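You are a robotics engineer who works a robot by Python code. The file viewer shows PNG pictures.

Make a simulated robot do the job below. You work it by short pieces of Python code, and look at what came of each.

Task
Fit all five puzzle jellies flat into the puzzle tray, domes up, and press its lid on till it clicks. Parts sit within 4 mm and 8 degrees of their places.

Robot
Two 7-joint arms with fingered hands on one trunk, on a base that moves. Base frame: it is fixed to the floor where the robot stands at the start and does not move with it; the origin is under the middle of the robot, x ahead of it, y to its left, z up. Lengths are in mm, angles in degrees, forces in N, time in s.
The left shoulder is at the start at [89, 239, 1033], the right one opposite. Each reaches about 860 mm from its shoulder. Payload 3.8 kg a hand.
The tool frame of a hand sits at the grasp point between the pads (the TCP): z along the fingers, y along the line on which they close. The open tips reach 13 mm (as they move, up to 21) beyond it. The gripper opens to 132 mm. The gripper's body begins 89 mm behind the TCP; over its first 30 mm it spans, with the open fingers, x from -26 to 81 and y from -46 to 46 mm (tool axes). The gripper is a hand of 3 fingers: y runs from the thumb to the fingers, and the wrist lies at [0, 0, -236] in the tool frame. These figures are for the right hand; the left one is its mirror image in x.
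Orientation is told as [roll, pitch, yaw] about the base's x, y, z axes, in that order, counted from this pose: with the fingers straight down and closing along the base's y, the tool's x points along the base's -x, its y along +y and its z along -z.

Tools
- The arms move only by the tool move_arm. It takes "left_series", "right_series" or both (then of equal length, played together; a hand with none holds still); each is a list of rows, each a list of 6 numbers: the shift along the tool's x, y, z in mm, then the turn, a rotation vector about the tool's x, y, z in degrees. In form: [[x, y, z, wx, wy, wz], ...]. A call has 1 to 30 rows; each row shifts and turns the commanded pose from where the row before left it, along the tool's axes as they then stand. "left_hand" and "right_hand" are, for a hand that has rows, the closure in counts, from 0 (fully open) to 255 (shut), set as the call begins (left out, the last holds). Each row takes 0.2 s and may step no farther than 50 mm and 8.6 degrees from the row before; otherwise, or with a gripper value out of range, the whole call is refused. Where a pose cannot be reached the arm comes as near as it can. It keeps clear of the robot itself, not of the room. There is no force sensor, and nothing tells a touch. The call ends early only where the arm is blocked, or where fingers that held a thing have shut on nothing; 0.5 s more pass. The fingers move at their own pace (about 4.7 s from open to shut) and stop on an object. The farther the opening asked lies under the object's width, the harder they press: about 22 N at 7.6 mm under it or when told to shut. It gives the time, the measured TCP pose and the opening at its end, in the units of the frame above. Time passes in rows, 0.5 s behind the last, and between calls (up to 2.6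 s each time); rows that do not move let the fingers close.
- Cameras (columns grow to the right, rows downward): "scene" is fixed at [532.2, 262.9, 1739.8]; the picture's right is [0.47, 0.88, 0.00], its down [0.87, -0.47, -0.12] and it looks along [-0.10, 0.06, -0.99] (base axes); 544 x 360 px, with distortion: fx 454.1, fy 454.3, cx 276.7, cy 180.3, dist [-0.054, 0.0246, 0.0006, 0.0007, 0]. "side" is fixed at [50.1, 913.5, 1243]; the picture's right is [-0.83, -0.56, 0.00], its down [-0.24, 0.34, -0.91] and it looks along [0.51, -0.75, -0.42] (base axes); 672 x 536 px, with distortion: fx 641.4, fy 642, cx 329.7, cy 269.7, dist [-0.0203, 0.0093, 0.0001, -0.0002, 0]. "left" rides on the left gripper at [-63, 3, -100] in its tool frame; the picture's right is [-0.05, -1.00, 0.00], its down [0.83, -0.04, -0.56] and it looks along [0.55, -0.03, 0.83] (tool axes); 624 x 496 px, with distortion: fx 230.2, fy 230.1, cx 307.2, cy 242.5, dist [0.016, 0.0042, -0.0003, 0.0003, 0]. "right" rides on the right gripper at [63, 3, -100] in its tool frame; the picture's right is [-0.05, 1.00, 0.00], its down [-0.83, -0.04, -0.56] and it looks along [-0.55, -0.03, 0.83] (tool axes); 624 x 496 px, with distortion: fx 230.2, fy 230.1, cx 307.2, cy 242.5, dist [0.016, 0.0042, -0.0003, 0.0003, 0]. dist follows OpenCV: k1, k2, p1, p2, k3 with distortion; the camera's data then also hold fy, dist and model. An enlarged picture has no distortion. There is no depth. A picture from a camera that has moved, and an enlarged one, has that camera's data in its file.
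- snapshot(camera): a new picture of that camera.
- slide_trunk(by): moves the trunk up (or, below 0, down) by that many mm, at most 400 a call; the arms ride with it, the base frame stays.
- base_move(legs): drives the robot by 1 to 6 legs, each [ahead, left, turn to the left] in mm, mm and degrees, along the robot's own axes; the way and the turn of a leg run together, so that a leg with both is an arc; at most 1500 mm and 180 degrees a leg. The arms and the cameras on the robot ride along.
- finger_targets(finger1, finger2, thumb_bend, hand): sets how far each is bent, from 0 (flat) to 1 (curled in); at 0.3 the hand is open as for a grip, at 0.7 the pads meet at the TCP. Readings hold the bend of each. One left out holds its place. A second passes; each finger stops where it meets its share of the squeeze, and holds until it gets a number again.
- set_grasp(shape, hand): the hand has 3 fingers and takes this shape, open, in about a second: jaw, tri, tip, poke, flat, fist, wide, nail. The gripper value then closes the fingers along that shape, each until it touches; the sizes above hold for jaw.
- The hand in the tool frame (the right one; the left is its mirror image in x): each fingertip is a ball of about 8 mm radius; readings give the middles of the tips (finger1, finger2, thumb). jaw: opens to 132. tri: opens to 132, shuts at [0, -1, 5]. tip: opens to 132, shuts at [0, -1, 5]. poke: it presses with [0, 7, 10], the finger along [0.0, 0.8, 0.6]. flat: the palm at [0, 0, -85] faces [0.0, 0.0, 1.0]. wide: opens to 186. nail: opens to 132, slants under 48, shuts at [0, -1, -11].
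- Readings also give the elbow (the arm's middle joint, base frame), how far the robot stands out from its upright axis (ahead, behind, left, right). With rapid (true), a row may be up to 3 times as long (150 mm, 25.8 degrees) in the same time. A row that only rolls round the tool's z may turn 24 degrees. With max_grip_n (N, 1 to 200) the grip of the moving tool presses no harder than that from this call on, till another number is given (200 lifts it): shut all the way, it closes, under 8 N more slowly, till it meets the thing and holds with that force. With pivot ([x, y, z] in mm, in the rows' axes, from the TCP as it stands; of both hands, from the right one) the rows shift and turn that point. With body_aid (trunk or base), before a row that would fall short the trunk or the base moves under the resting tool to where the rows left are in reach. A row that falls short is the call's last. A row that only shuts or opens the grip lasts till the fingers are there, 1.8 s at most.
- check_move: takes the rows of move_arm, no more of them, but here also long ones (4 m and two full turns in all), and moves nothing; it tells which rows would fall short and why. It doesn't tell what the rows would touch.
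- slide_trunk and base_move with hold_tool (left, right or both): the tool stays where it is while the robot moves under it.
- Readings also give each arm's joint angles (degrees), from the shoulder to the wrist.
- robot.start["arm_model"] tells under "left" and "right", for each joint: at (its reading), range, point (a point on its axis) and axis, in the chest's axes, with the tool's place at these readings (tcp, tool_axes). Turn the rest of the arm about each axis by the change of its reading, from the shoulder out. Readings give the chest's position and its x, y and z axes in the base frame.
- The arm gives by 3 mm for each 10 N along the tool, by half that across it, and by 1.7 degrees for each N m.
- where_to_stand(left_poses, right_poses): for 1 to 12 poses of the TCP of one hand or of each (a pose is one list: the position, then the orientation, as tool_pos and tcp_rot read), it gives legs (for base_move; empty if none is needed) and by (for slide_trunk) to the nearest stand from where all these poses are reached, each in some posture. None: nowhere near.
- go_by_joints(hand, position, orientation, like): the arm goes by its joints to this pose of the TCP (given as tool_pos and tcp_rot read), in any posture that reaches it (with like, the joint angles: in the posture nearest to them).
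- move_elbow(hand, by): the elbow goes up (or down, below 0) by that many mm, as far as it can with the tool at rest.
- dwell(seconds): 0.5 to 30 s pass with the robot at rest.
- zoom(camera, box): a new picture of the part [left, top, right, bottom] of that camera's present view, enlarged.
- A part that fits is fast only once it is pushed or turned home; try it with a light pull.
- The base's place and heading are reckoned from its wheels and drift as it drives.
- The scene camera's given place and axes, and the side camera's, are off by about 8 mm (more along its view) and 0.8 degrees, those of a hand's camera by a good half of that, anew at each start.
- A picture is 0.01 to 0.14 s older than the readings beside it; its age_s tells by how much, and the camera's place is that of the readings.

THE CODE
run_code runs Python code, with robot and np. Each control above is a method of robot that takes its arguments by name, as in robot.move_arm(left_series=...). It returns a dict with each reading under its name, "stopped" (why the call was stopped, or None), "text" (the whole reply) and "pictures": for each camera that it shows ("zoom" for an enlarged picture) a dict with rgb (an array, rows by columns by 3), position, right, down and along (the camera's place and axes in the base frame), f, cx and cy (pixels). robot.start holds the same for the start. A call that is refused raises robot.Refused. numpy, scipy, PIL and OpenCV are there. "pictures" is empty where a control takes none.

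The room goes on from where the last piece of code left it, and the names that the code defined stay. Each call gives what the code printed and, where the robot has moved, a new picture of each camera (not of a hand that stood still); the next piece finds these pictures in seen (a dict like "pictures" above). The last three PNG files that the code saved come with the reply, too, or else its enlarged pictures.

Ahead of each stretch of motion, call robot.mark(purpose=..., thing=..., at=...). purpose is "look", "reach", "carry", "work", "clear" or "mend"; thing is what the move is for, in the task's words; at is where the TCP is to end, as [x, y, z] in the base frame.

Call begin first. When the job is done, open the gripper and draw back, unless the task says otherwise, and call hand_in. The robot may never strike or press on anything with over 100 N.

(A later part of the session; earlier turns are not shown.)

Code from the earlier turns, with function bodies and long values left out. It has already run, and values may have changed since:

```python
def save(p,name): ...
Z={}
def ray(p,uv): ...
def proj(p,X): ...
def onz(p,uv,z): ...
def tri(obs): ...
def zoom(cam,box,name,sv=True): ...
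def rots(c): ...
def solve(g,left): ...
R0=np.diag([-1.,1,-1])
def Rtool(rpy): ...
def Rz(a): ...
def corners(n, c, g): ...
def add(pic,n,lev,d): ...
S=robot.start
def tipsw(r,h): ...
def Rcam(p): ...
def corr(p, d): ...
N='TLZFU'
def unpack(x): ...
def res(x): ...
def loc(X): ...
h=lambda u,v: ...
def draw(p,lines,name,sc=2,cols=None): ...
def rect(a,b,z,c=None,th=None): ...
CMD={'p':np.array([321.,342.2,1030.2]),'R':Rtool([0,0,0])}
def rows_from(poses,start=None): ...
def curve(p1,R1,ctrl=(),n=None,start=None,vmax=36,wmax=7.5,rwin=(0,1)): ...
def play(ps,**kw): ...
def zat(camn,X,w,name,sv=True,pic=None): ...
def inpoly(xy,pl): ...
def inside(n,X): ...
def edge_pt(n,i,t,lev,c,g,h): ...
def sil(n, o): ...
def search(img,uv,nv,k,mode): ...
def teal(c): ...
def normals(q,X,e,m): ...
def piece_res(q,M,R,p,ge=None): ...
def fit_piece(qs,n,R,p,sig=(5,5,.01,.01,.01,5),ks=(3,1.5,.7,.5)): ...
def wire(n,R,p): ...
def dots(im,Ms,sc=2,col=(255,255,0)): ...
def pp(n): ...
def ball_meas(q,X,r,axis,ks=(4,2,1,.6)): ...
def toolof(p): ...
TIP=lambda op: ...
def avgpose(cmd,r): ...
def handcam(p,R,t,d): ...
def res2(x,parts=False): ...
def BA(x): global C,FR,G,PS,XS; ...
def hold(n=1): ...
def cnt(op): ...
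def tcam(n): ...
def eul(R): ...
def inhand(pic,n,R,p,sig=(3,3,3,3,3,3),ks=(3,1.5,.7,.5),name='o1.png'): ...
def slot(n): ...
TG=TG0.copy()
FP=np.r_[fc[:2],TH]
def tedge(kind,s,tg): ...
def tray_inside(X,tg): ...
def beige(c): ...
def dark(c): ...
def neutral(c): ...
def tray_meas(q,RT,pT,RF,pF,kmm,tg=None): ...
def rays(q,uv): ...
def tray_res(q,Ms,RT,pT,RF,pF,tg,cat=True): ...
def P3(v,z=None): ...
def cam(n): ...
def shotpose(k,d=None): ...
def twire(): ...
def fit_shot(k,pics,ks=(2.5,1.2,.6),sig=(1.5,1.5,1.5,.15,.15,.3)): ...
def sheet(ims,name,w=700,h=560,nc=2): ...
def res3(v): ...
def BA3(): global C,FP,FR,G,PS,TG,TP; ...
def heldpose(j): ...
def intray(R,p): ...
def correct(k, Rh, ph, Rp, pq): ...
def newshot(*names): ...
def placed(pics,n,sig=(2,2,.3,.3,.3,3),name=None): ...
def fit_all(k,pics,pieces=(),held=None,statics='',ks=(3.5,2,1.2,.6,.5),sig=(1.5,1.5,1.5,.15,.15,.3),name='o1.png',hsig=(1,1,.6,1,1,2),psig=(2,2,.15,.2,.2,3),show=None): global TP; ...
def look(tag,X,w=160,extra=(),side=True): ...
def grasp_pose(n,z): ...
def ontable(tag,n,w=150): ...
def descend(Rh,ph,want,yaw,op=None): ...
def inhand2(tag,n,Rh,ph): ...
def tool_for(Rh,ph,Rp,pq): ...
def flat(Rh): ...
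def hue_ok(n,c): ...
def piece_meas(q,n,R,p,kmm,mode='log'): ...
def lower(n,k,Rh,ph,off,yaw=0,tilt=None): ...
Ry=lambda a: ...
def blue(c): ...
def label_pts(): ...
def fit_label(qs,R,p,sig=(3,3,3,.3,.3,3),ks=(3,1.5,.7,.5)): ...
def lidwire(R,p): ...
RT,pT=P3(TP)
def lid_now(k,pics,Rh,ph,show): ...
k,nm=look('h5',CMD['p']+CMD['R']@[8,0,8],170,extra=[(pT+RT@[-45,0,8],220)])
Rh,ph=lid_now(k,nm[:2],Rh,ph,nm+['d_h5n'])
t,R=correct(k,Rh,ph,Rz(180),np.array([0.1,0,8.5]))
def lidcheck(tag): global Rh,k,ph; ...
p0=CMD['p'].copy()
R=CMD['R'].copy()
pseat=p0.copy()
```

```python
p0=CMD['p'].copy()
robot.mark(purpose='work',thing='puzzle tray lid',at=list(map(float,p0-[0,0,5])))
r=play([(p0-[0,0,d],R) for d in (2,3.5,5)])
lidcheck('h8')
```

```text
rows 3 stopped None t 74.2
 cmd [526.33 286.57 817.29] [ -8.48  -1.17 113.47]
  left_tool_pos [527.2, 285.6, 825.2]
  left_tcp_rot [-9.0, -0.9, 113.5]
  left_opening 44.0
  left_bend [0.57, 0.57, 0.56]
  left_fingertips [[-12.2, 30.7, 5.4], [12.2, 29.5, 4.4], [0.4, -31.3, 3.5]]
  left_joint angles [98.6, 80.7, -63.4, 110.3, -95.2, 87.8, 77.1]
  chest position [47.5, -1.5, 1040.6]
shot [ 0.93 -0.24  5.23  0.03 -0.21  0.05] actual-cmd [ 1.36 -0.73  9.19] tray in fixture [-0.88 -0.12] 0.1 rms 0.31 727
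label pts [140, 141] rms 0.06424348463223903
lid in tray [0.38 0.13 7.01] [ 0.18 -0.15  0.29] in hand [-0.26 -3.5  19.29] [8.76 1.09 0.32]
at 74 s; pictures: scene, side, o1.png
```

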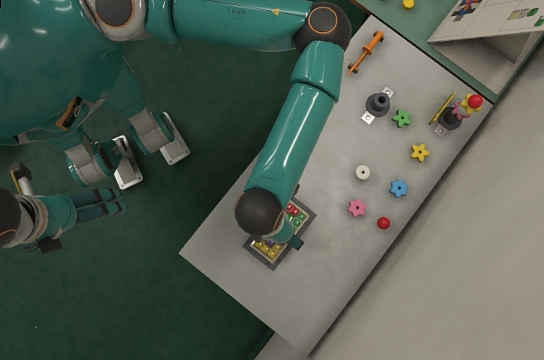

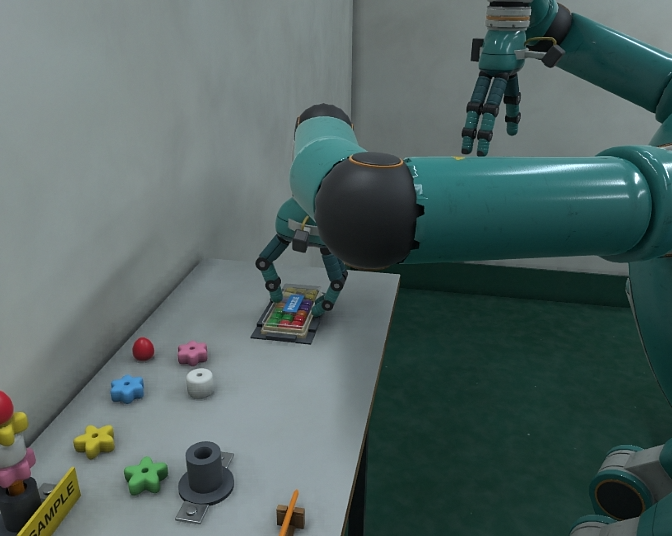

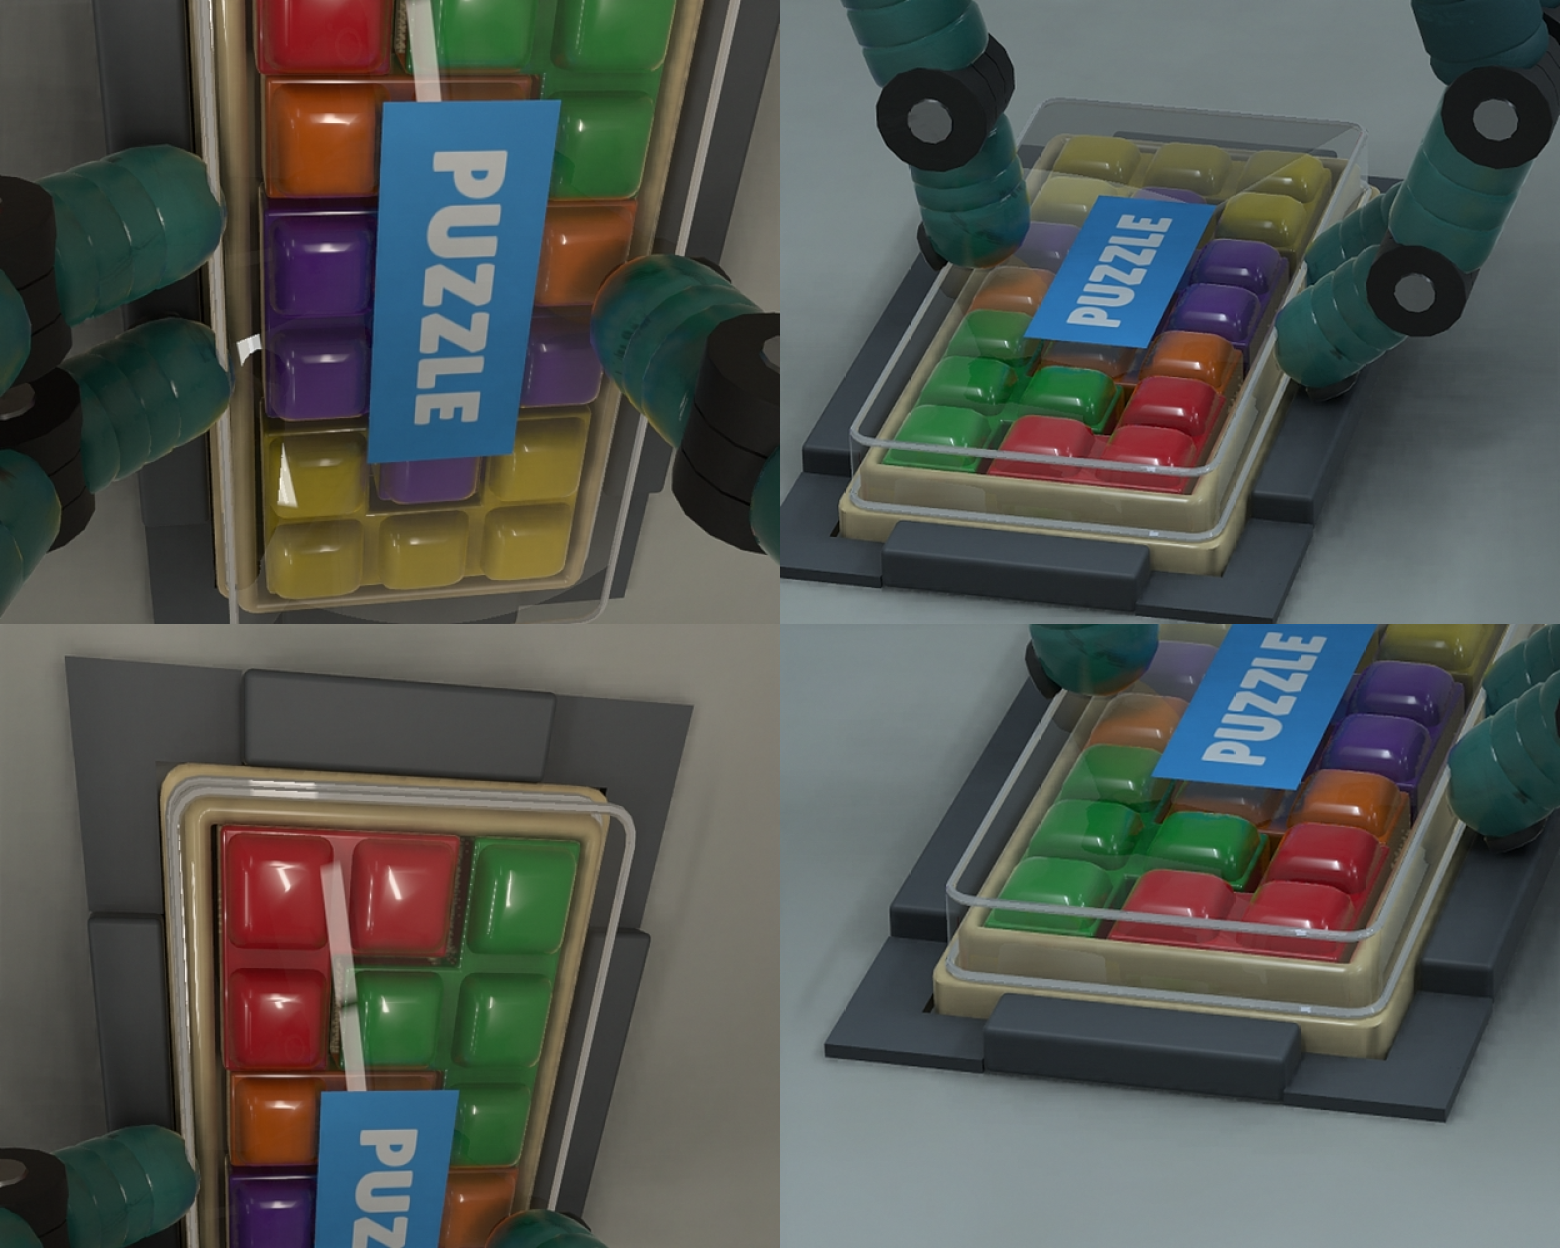

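```python
p0=CMD['p'].copy()
robot.mark(purpose='work',thing='puzzle tray lid',at=list(map(float,p0-[0,0,3])))
r=play([(p0-[0,0,d],R) for d in (1.5,3)])
lidcheck('h9')
```

```text
rows 2 stopped None t 74.9
 cmd [526.33 286.57 814.29] [ -8.48  -1.17 113.47]
  left_tool_pos [527.6, 285.1, 825.7]
  left_tcp_rot [-9.0, -0.9, 113.5]
  left_opening 44.3
  left_bend [0.57, 0.58, 0.56]
  left_fingertips [[-11.8, 28.5, 4.8], [12.0, 29.0, 5.2], [0.4, -31.3, 3.5]]
  left_joint angles [98.4, 80.7, -63.4, 110.3, -95.3, 87.7, 77.1]
  chest position [45.3, -0.5, 1040.3]
shot [ 0.15 -0.37  5.91 -0.01 -0.24  0.  ] actual-cmd [ 0.78 -1.1  11.61] tray in fixture [-0.9  -0.13] 0.1 rms 0.33 742
label pts [138, 141] rms 0.06505032304837037
lid in tray [0.51 0.16 6.96] [ 0.06 -0.18  0.27] in hand [-0.3  -4.27 18.88] [8.9  1.07 0.35]
at 75 s; pictures: scene, side, o1.png
```

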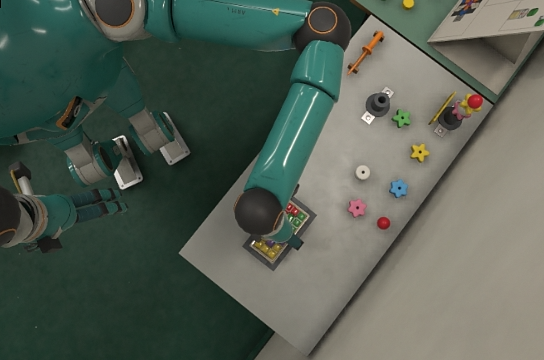

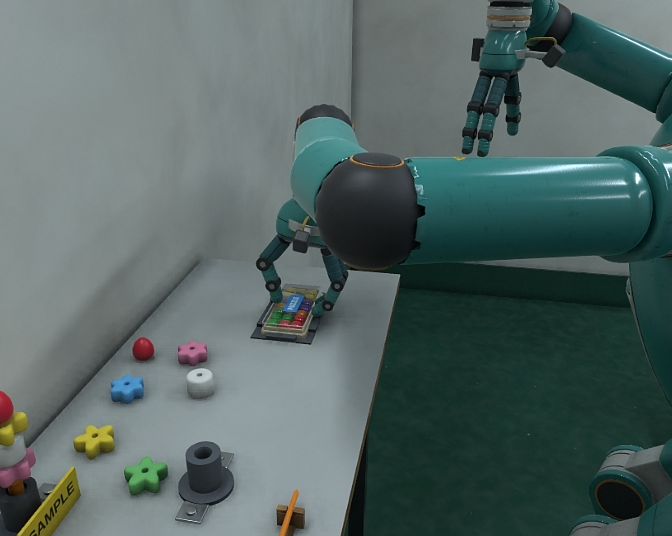

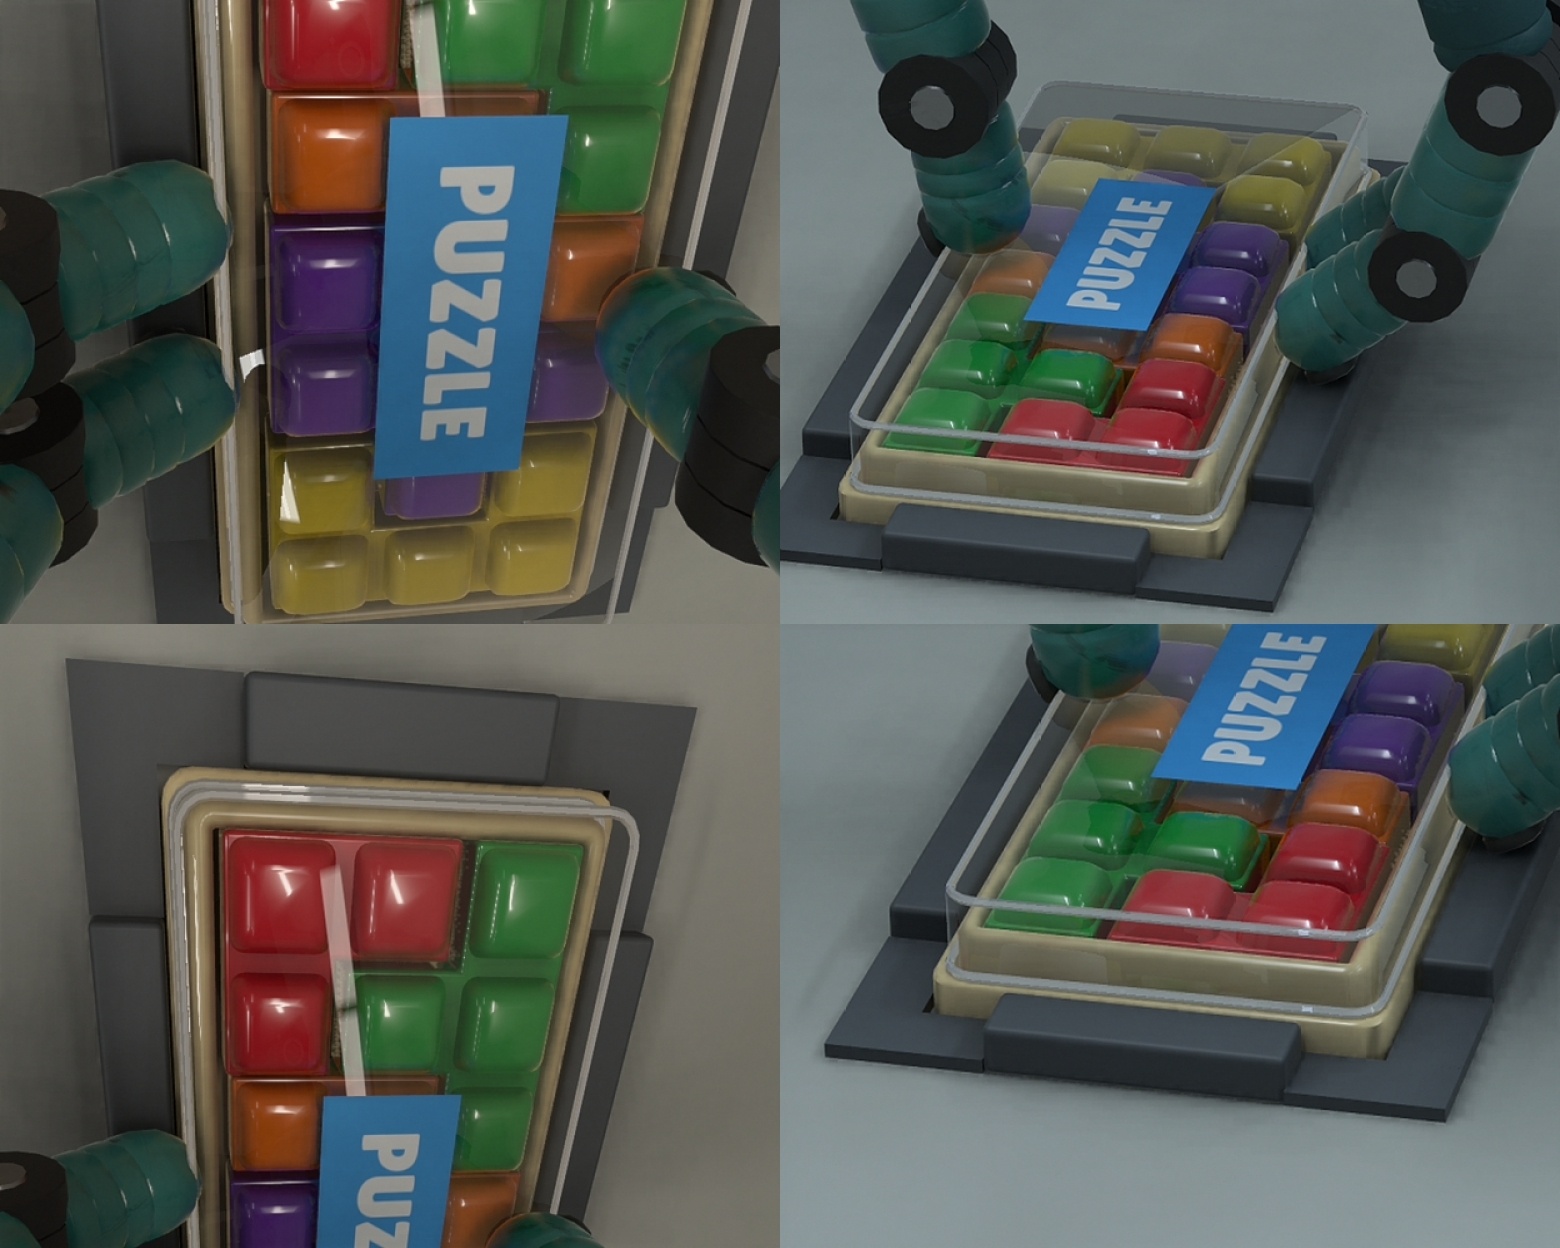

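```python
robot.mark(purpose='work',thing='puzzle tray lid',at=list(map(float,pseat+[0,0,.4])))
r=play(curve(pseat+[0,0,.4],R,n=4,vmax=6))
lidcheck('h10')
sheet([Z['d_h9n']['rgb'],Z['d_h10n']['rgb']],'o2.png',780,624)
```

```text
rows 4 stopped None t 75.9
 cmd [526.33 286.57 828.69] [ -8.48  -1.17 113.47]
  left_tool_pos [526.6, 286.4, 827.2]
  left_tcp_rot [-8.4, -1.2, 113.5]
  left_opening 42.8
  left_bend [0.57, 0.57, 0.57]
  left_fingertips [[-11.8, 29.8, 5.3], [12.0, 29.0, 5.2], [0.4, -31.3, 3.5]]
  left_joint angles [98.8, 80.8, -63.1, 110.1, -94.5, 88.5, 76.8]
  chest position [48.5, 0.5, 1040.5]
shot [ 0.71 -0.39  0.52  0.1  -0.25 -0.07] actual-cmd [ 0.84 -0.48 -0.23] tray in fixture [1.56 0.88] 0.61 rms 0.47 749
label pts [141, 140] rms 0.08446290835735179
lid in tray [-2.34 -0.78  8.67] [ 0.37 -1.29 -0.22] in hand [-0.05 -3.96 19.66] [8.35 2.39 0.64]
at 76 s; pictures: scene, side, o1.png, o2.png
```

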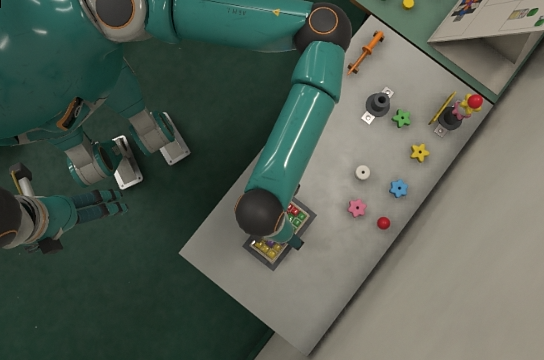

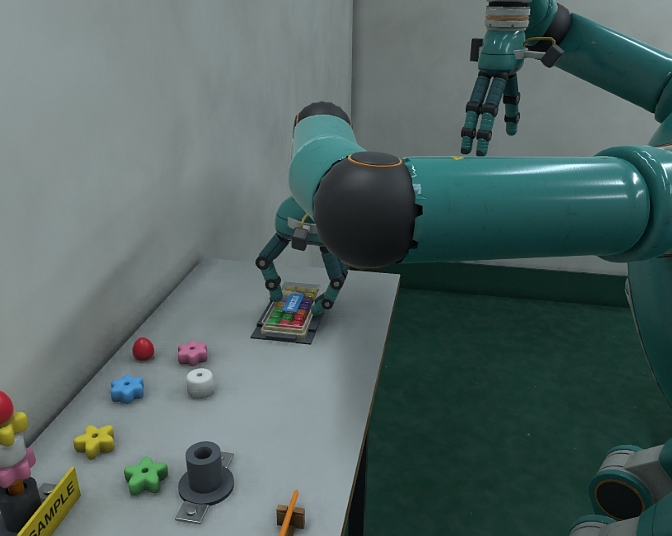

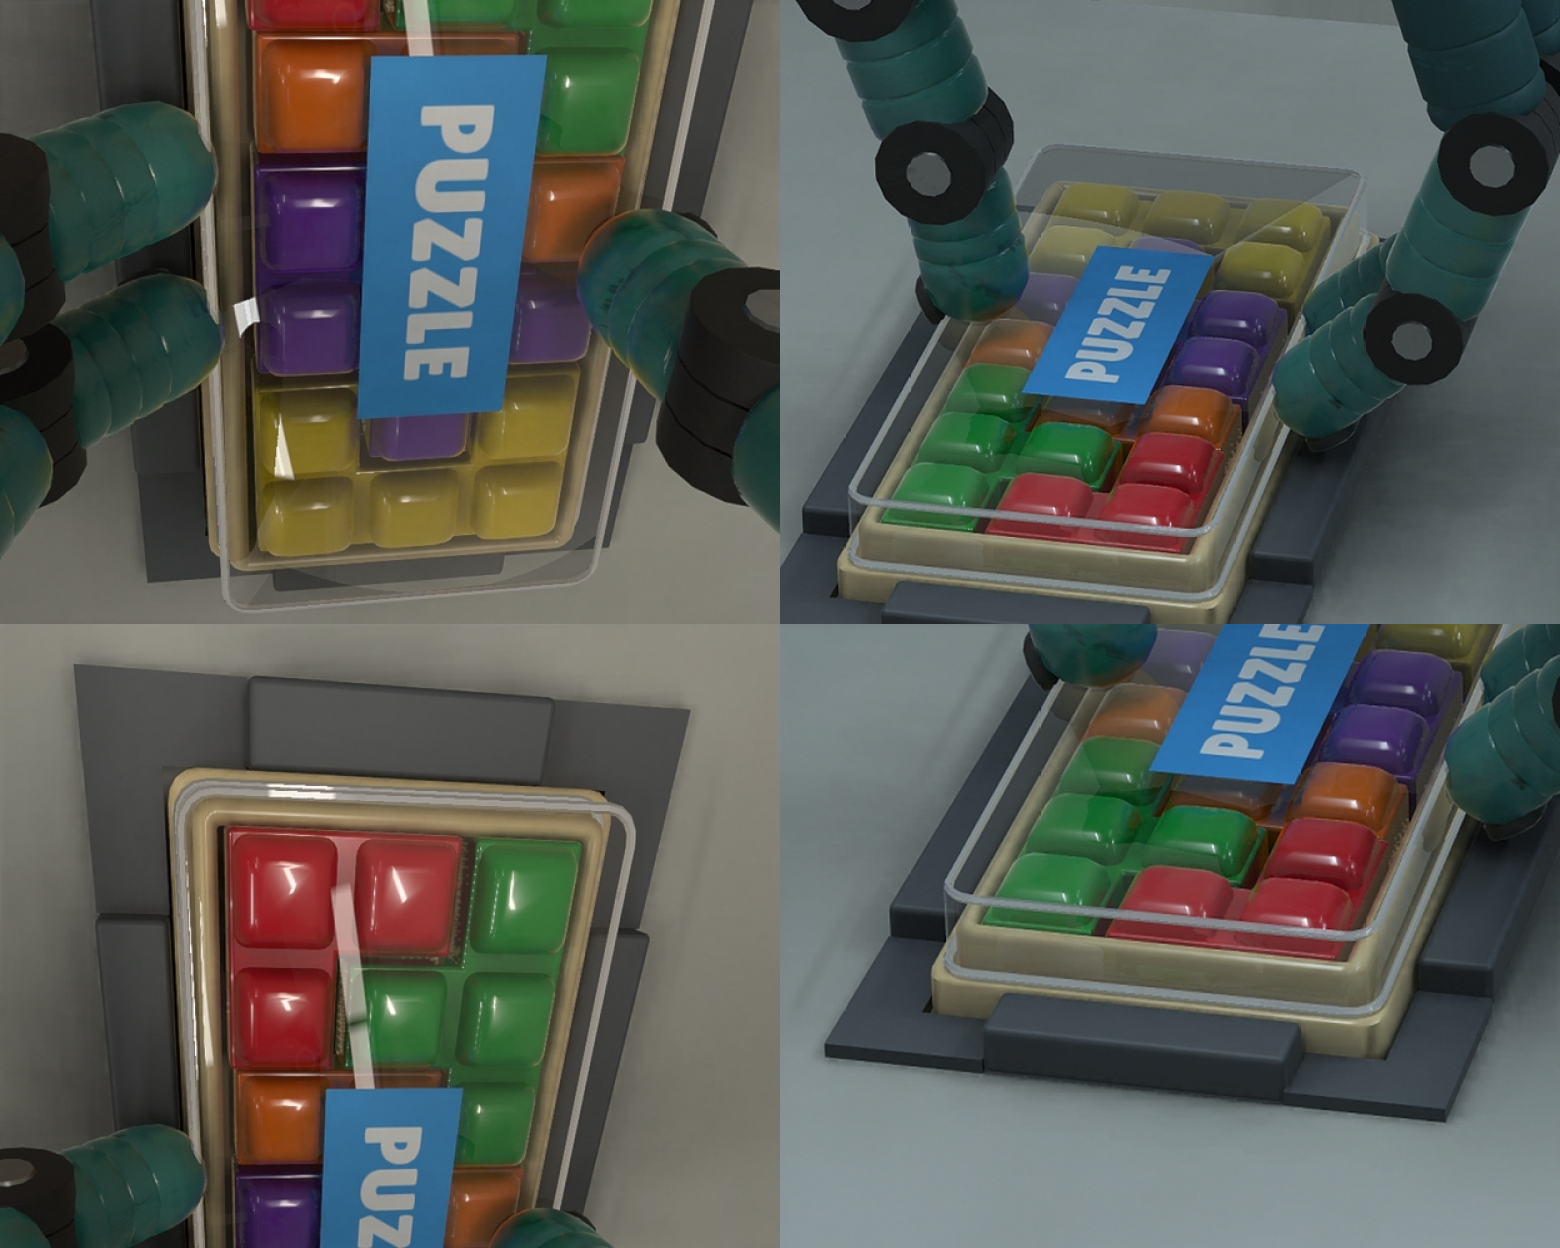

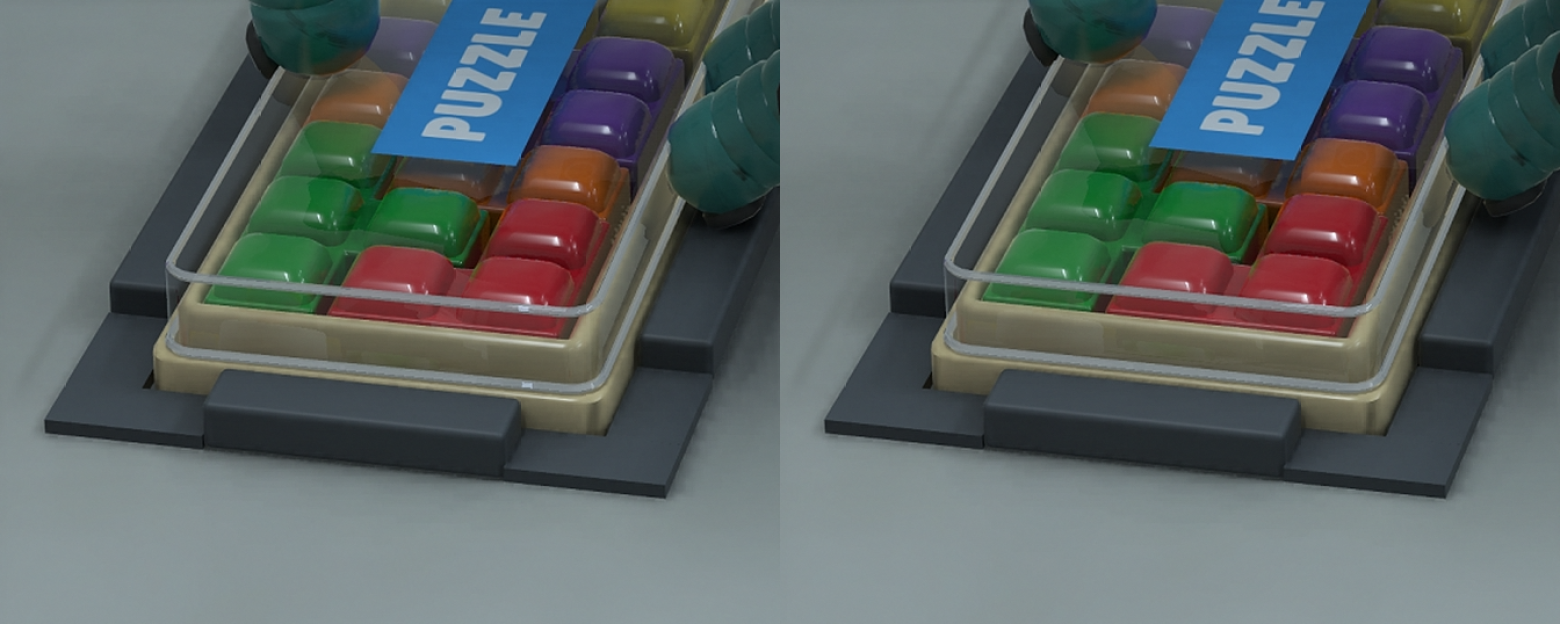

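```python
robot.mark(purpose='work',thing='puzzle tray lid',at=list(map(float,pseat-[0,0,2.2])))
r=play([(pseat-[0,0,d],R) for d in (1.,2.2)])
t=np.array([440.,370,960])
robot.mark(purpose='clear',thing='puzzle tray lid',at=list(map(float,t)))
ps=hold(4)+curve(t,Rtool([0,0,100]),ctrl=[CMD['p']+[0,0,60],CMD['p']+[0,0,110]],vmax=30,rwin=(.15,1))
r=play(ps,left_hand=cnt(100))
TP=FP+np.r_[Rz(FP[2])[:2,:2]@[-.8,0],0]
zoom('side',[240,270,350,358],'d_end');zoom('scene',[226,186,334,276],'s_end',False);zoom('side',[246,296,322,357],'d_endn',False)
k=newshot();fit_all(k,['d_end','s_end','d_endn'],'',name=None,ks=(1.2,.6,.5))
RT,pT=P3(TP);Rw,pw,Ms=fit_label([cam('d_end'),cam('s_end')],RT@Rz(180),pT+[0,0,7],sig=(3,3,3,2,2,3));Rp,pq=intray(Rw,pw);print('lid',pq,eul(Rp@Rz(180)))
draw(cam('s_end'),[wire(n,RT,pT+RT@(slot(n)+[0,0,TG[2]]))[1] for n in N],'o1.png',3,cols=[5]*5);
```

```text
rows 2 stopped None t 76.8
 cmd [526.33 286.57 826.09] [ -8.48  -1.17 113.47]
  left_tool_pos [527.3, 285.5, 826.7]
  left_tcp_rot [-8.5, -1.2, 113.5]
  left_opening 42.5
  left_bend [0.57, 0.57, 0.57]
  left_fingertips [[-11.8, 29.8, 5.3], [12.0, 29.0, 5.2], [0.4, -31.3, 3.5]]
  left_joint angles [98.7, 80.6, -63.2, 109.9, -94.8, 88.5, 76.9]
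  chest position [48.2, 0.5, 1040.6]
rows 14 stopped None t 81.1
 cmd [440. 370. 960.] [  0.   0. 100.]
  left_tool_pos [439.8, 371.8, 957.9]
  left_tcp_rot [-0.2, 0.0, 100.1]
  left_opening 102.7
  left_bend [0.4, 0.4, 0.39]
  left_fingertips [[-12.1, 58.2, 4.6], [12.3, 58.0, 5.6], [-0.1, -58.4, 3.8]]
  left_joint angles [102.8, 101.7, -52.4, 111.0, -70.9, 101.8, 49.3]
  chest position [48.2, 0.7, 1040.6]
shot [0. 0. 0. 0. 0. 0.] actual-cmd [-0.1   0.9  -1.05] tray in fixture [-0.44  0.45] -0.24 rms 0.59 770
label pts [137, 143] rms 0.09181942130907055
lid [-0.24  0.17  7.36] [ 0.17 -0.1   0.56]
at 81 s; pictures: scene, left, side, d_end.png, o1.png
```

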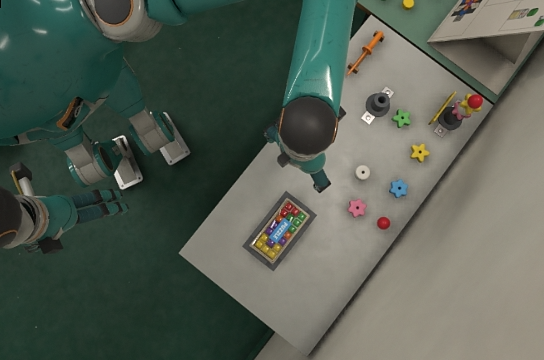

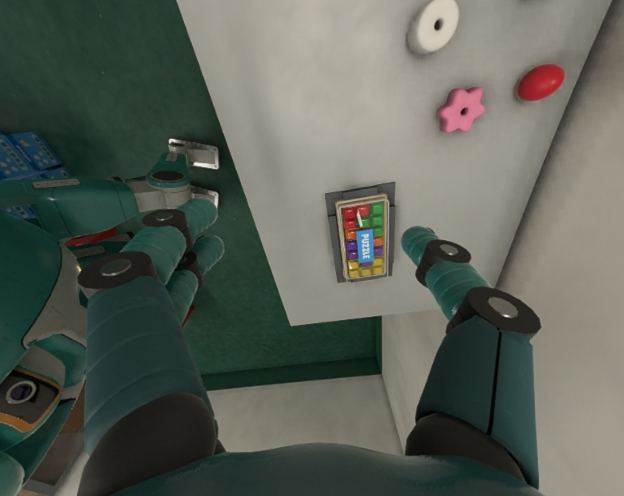

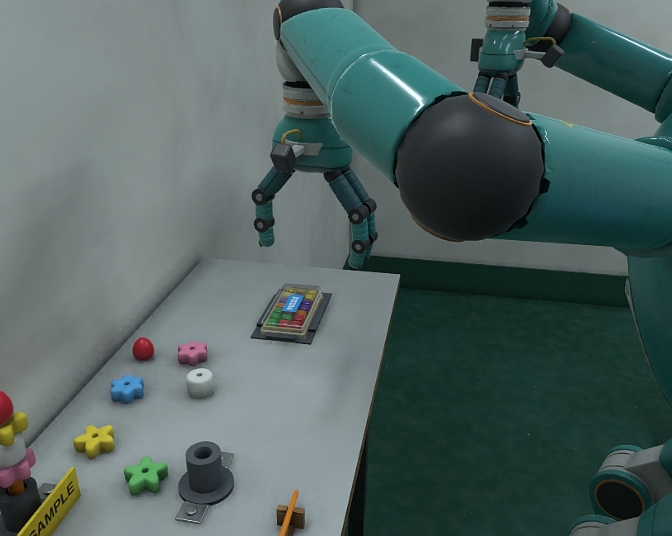

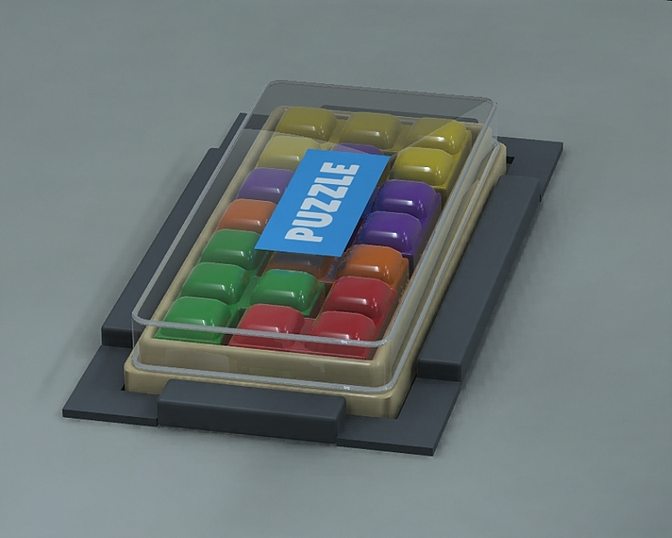

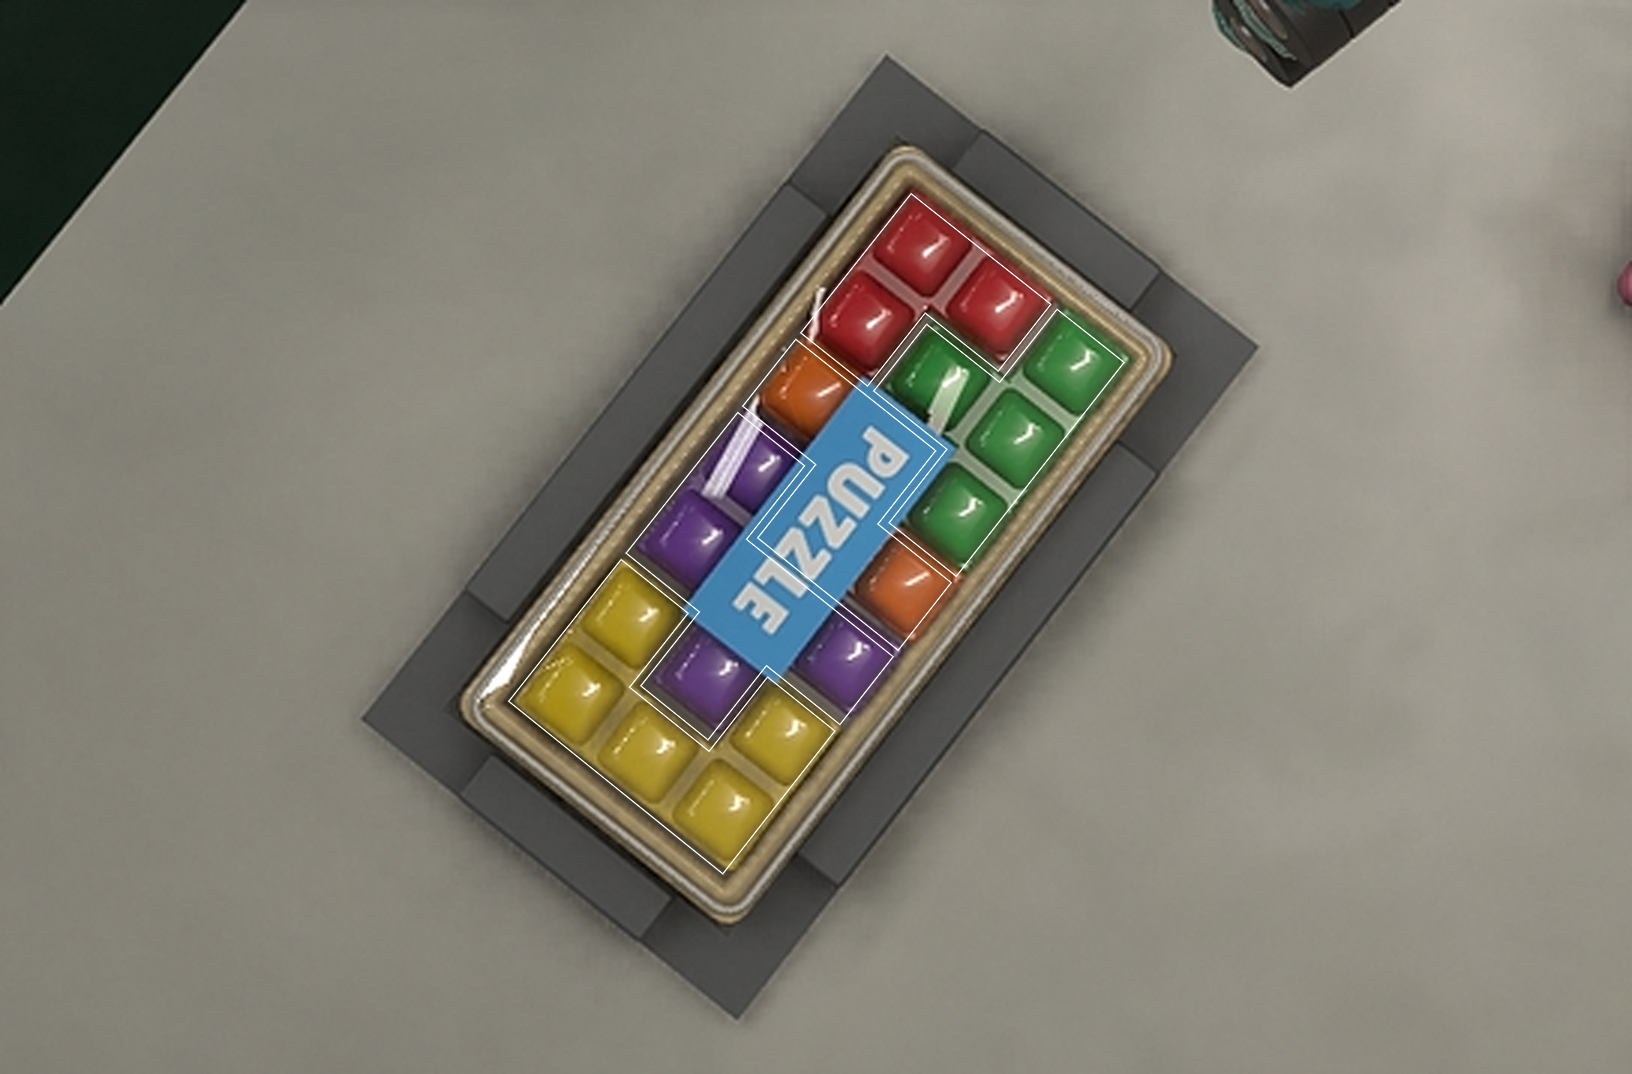

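```python
sheet([Z['d_h9n']['rgb'][150:400,80:600],Z['d_endn']['rgb'][150:400,80:600]],'o1.png',1300,625,nc=1)
sheet([S['pictures']['side']['rgb'],robot.snapshot(camera='side')['pictures']['side']['rgb']],'o2.png',672,536)
```

```text
at 81 s; pictures: o1.png, o2.png
```

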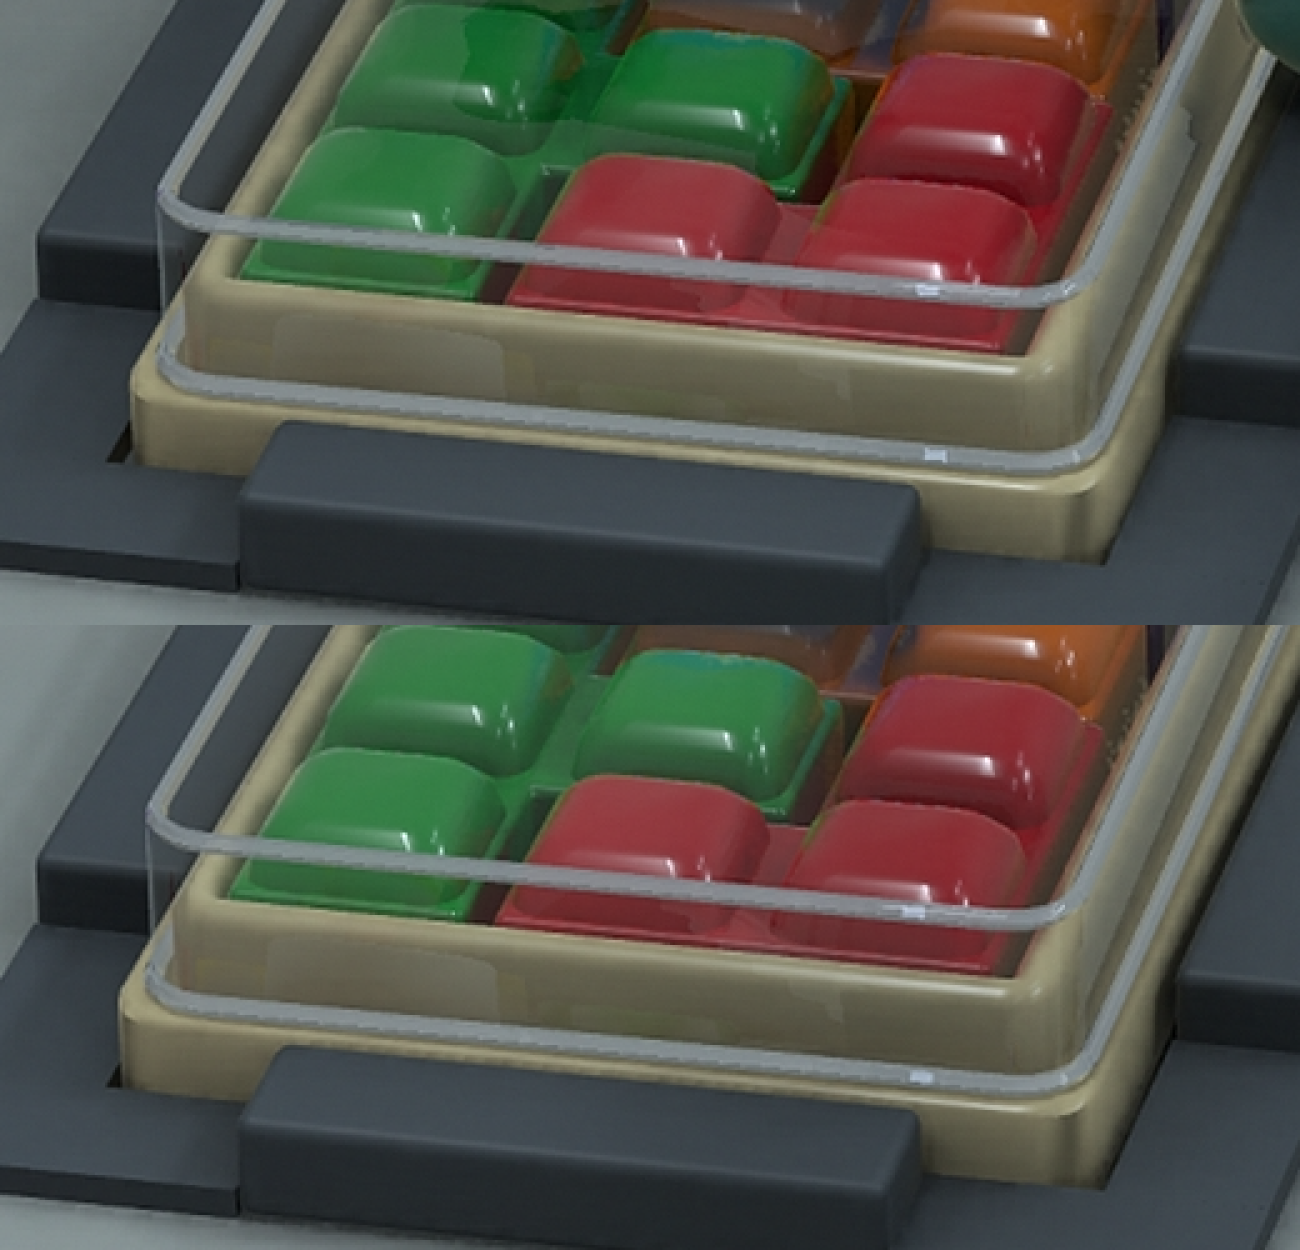

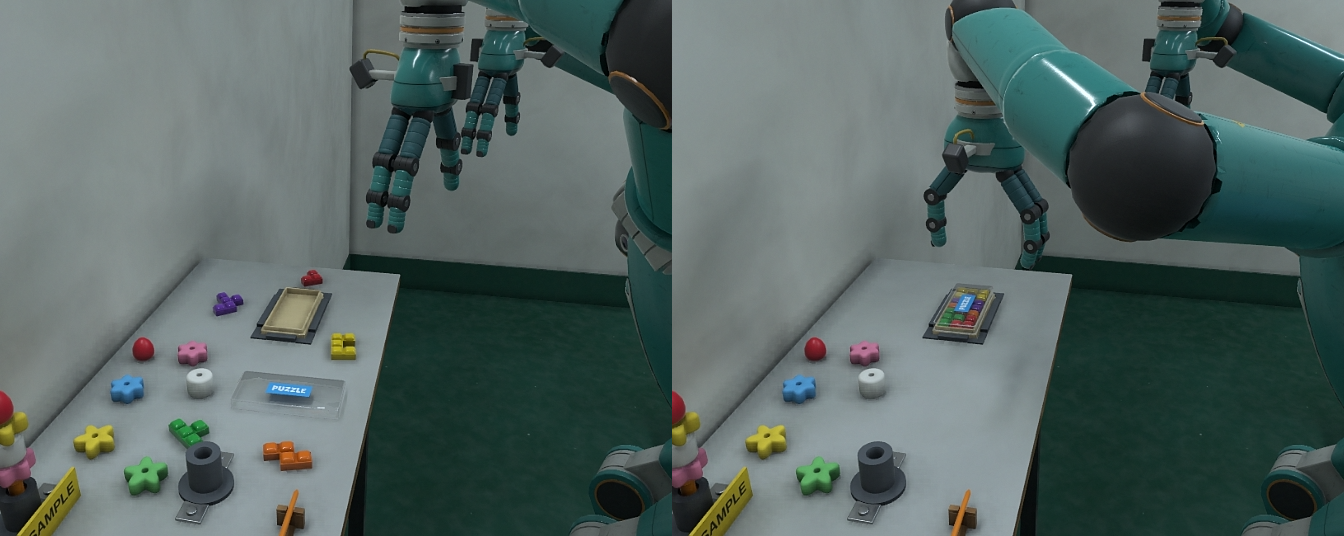

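Request:
hand_in()

```text
Handed in.
```

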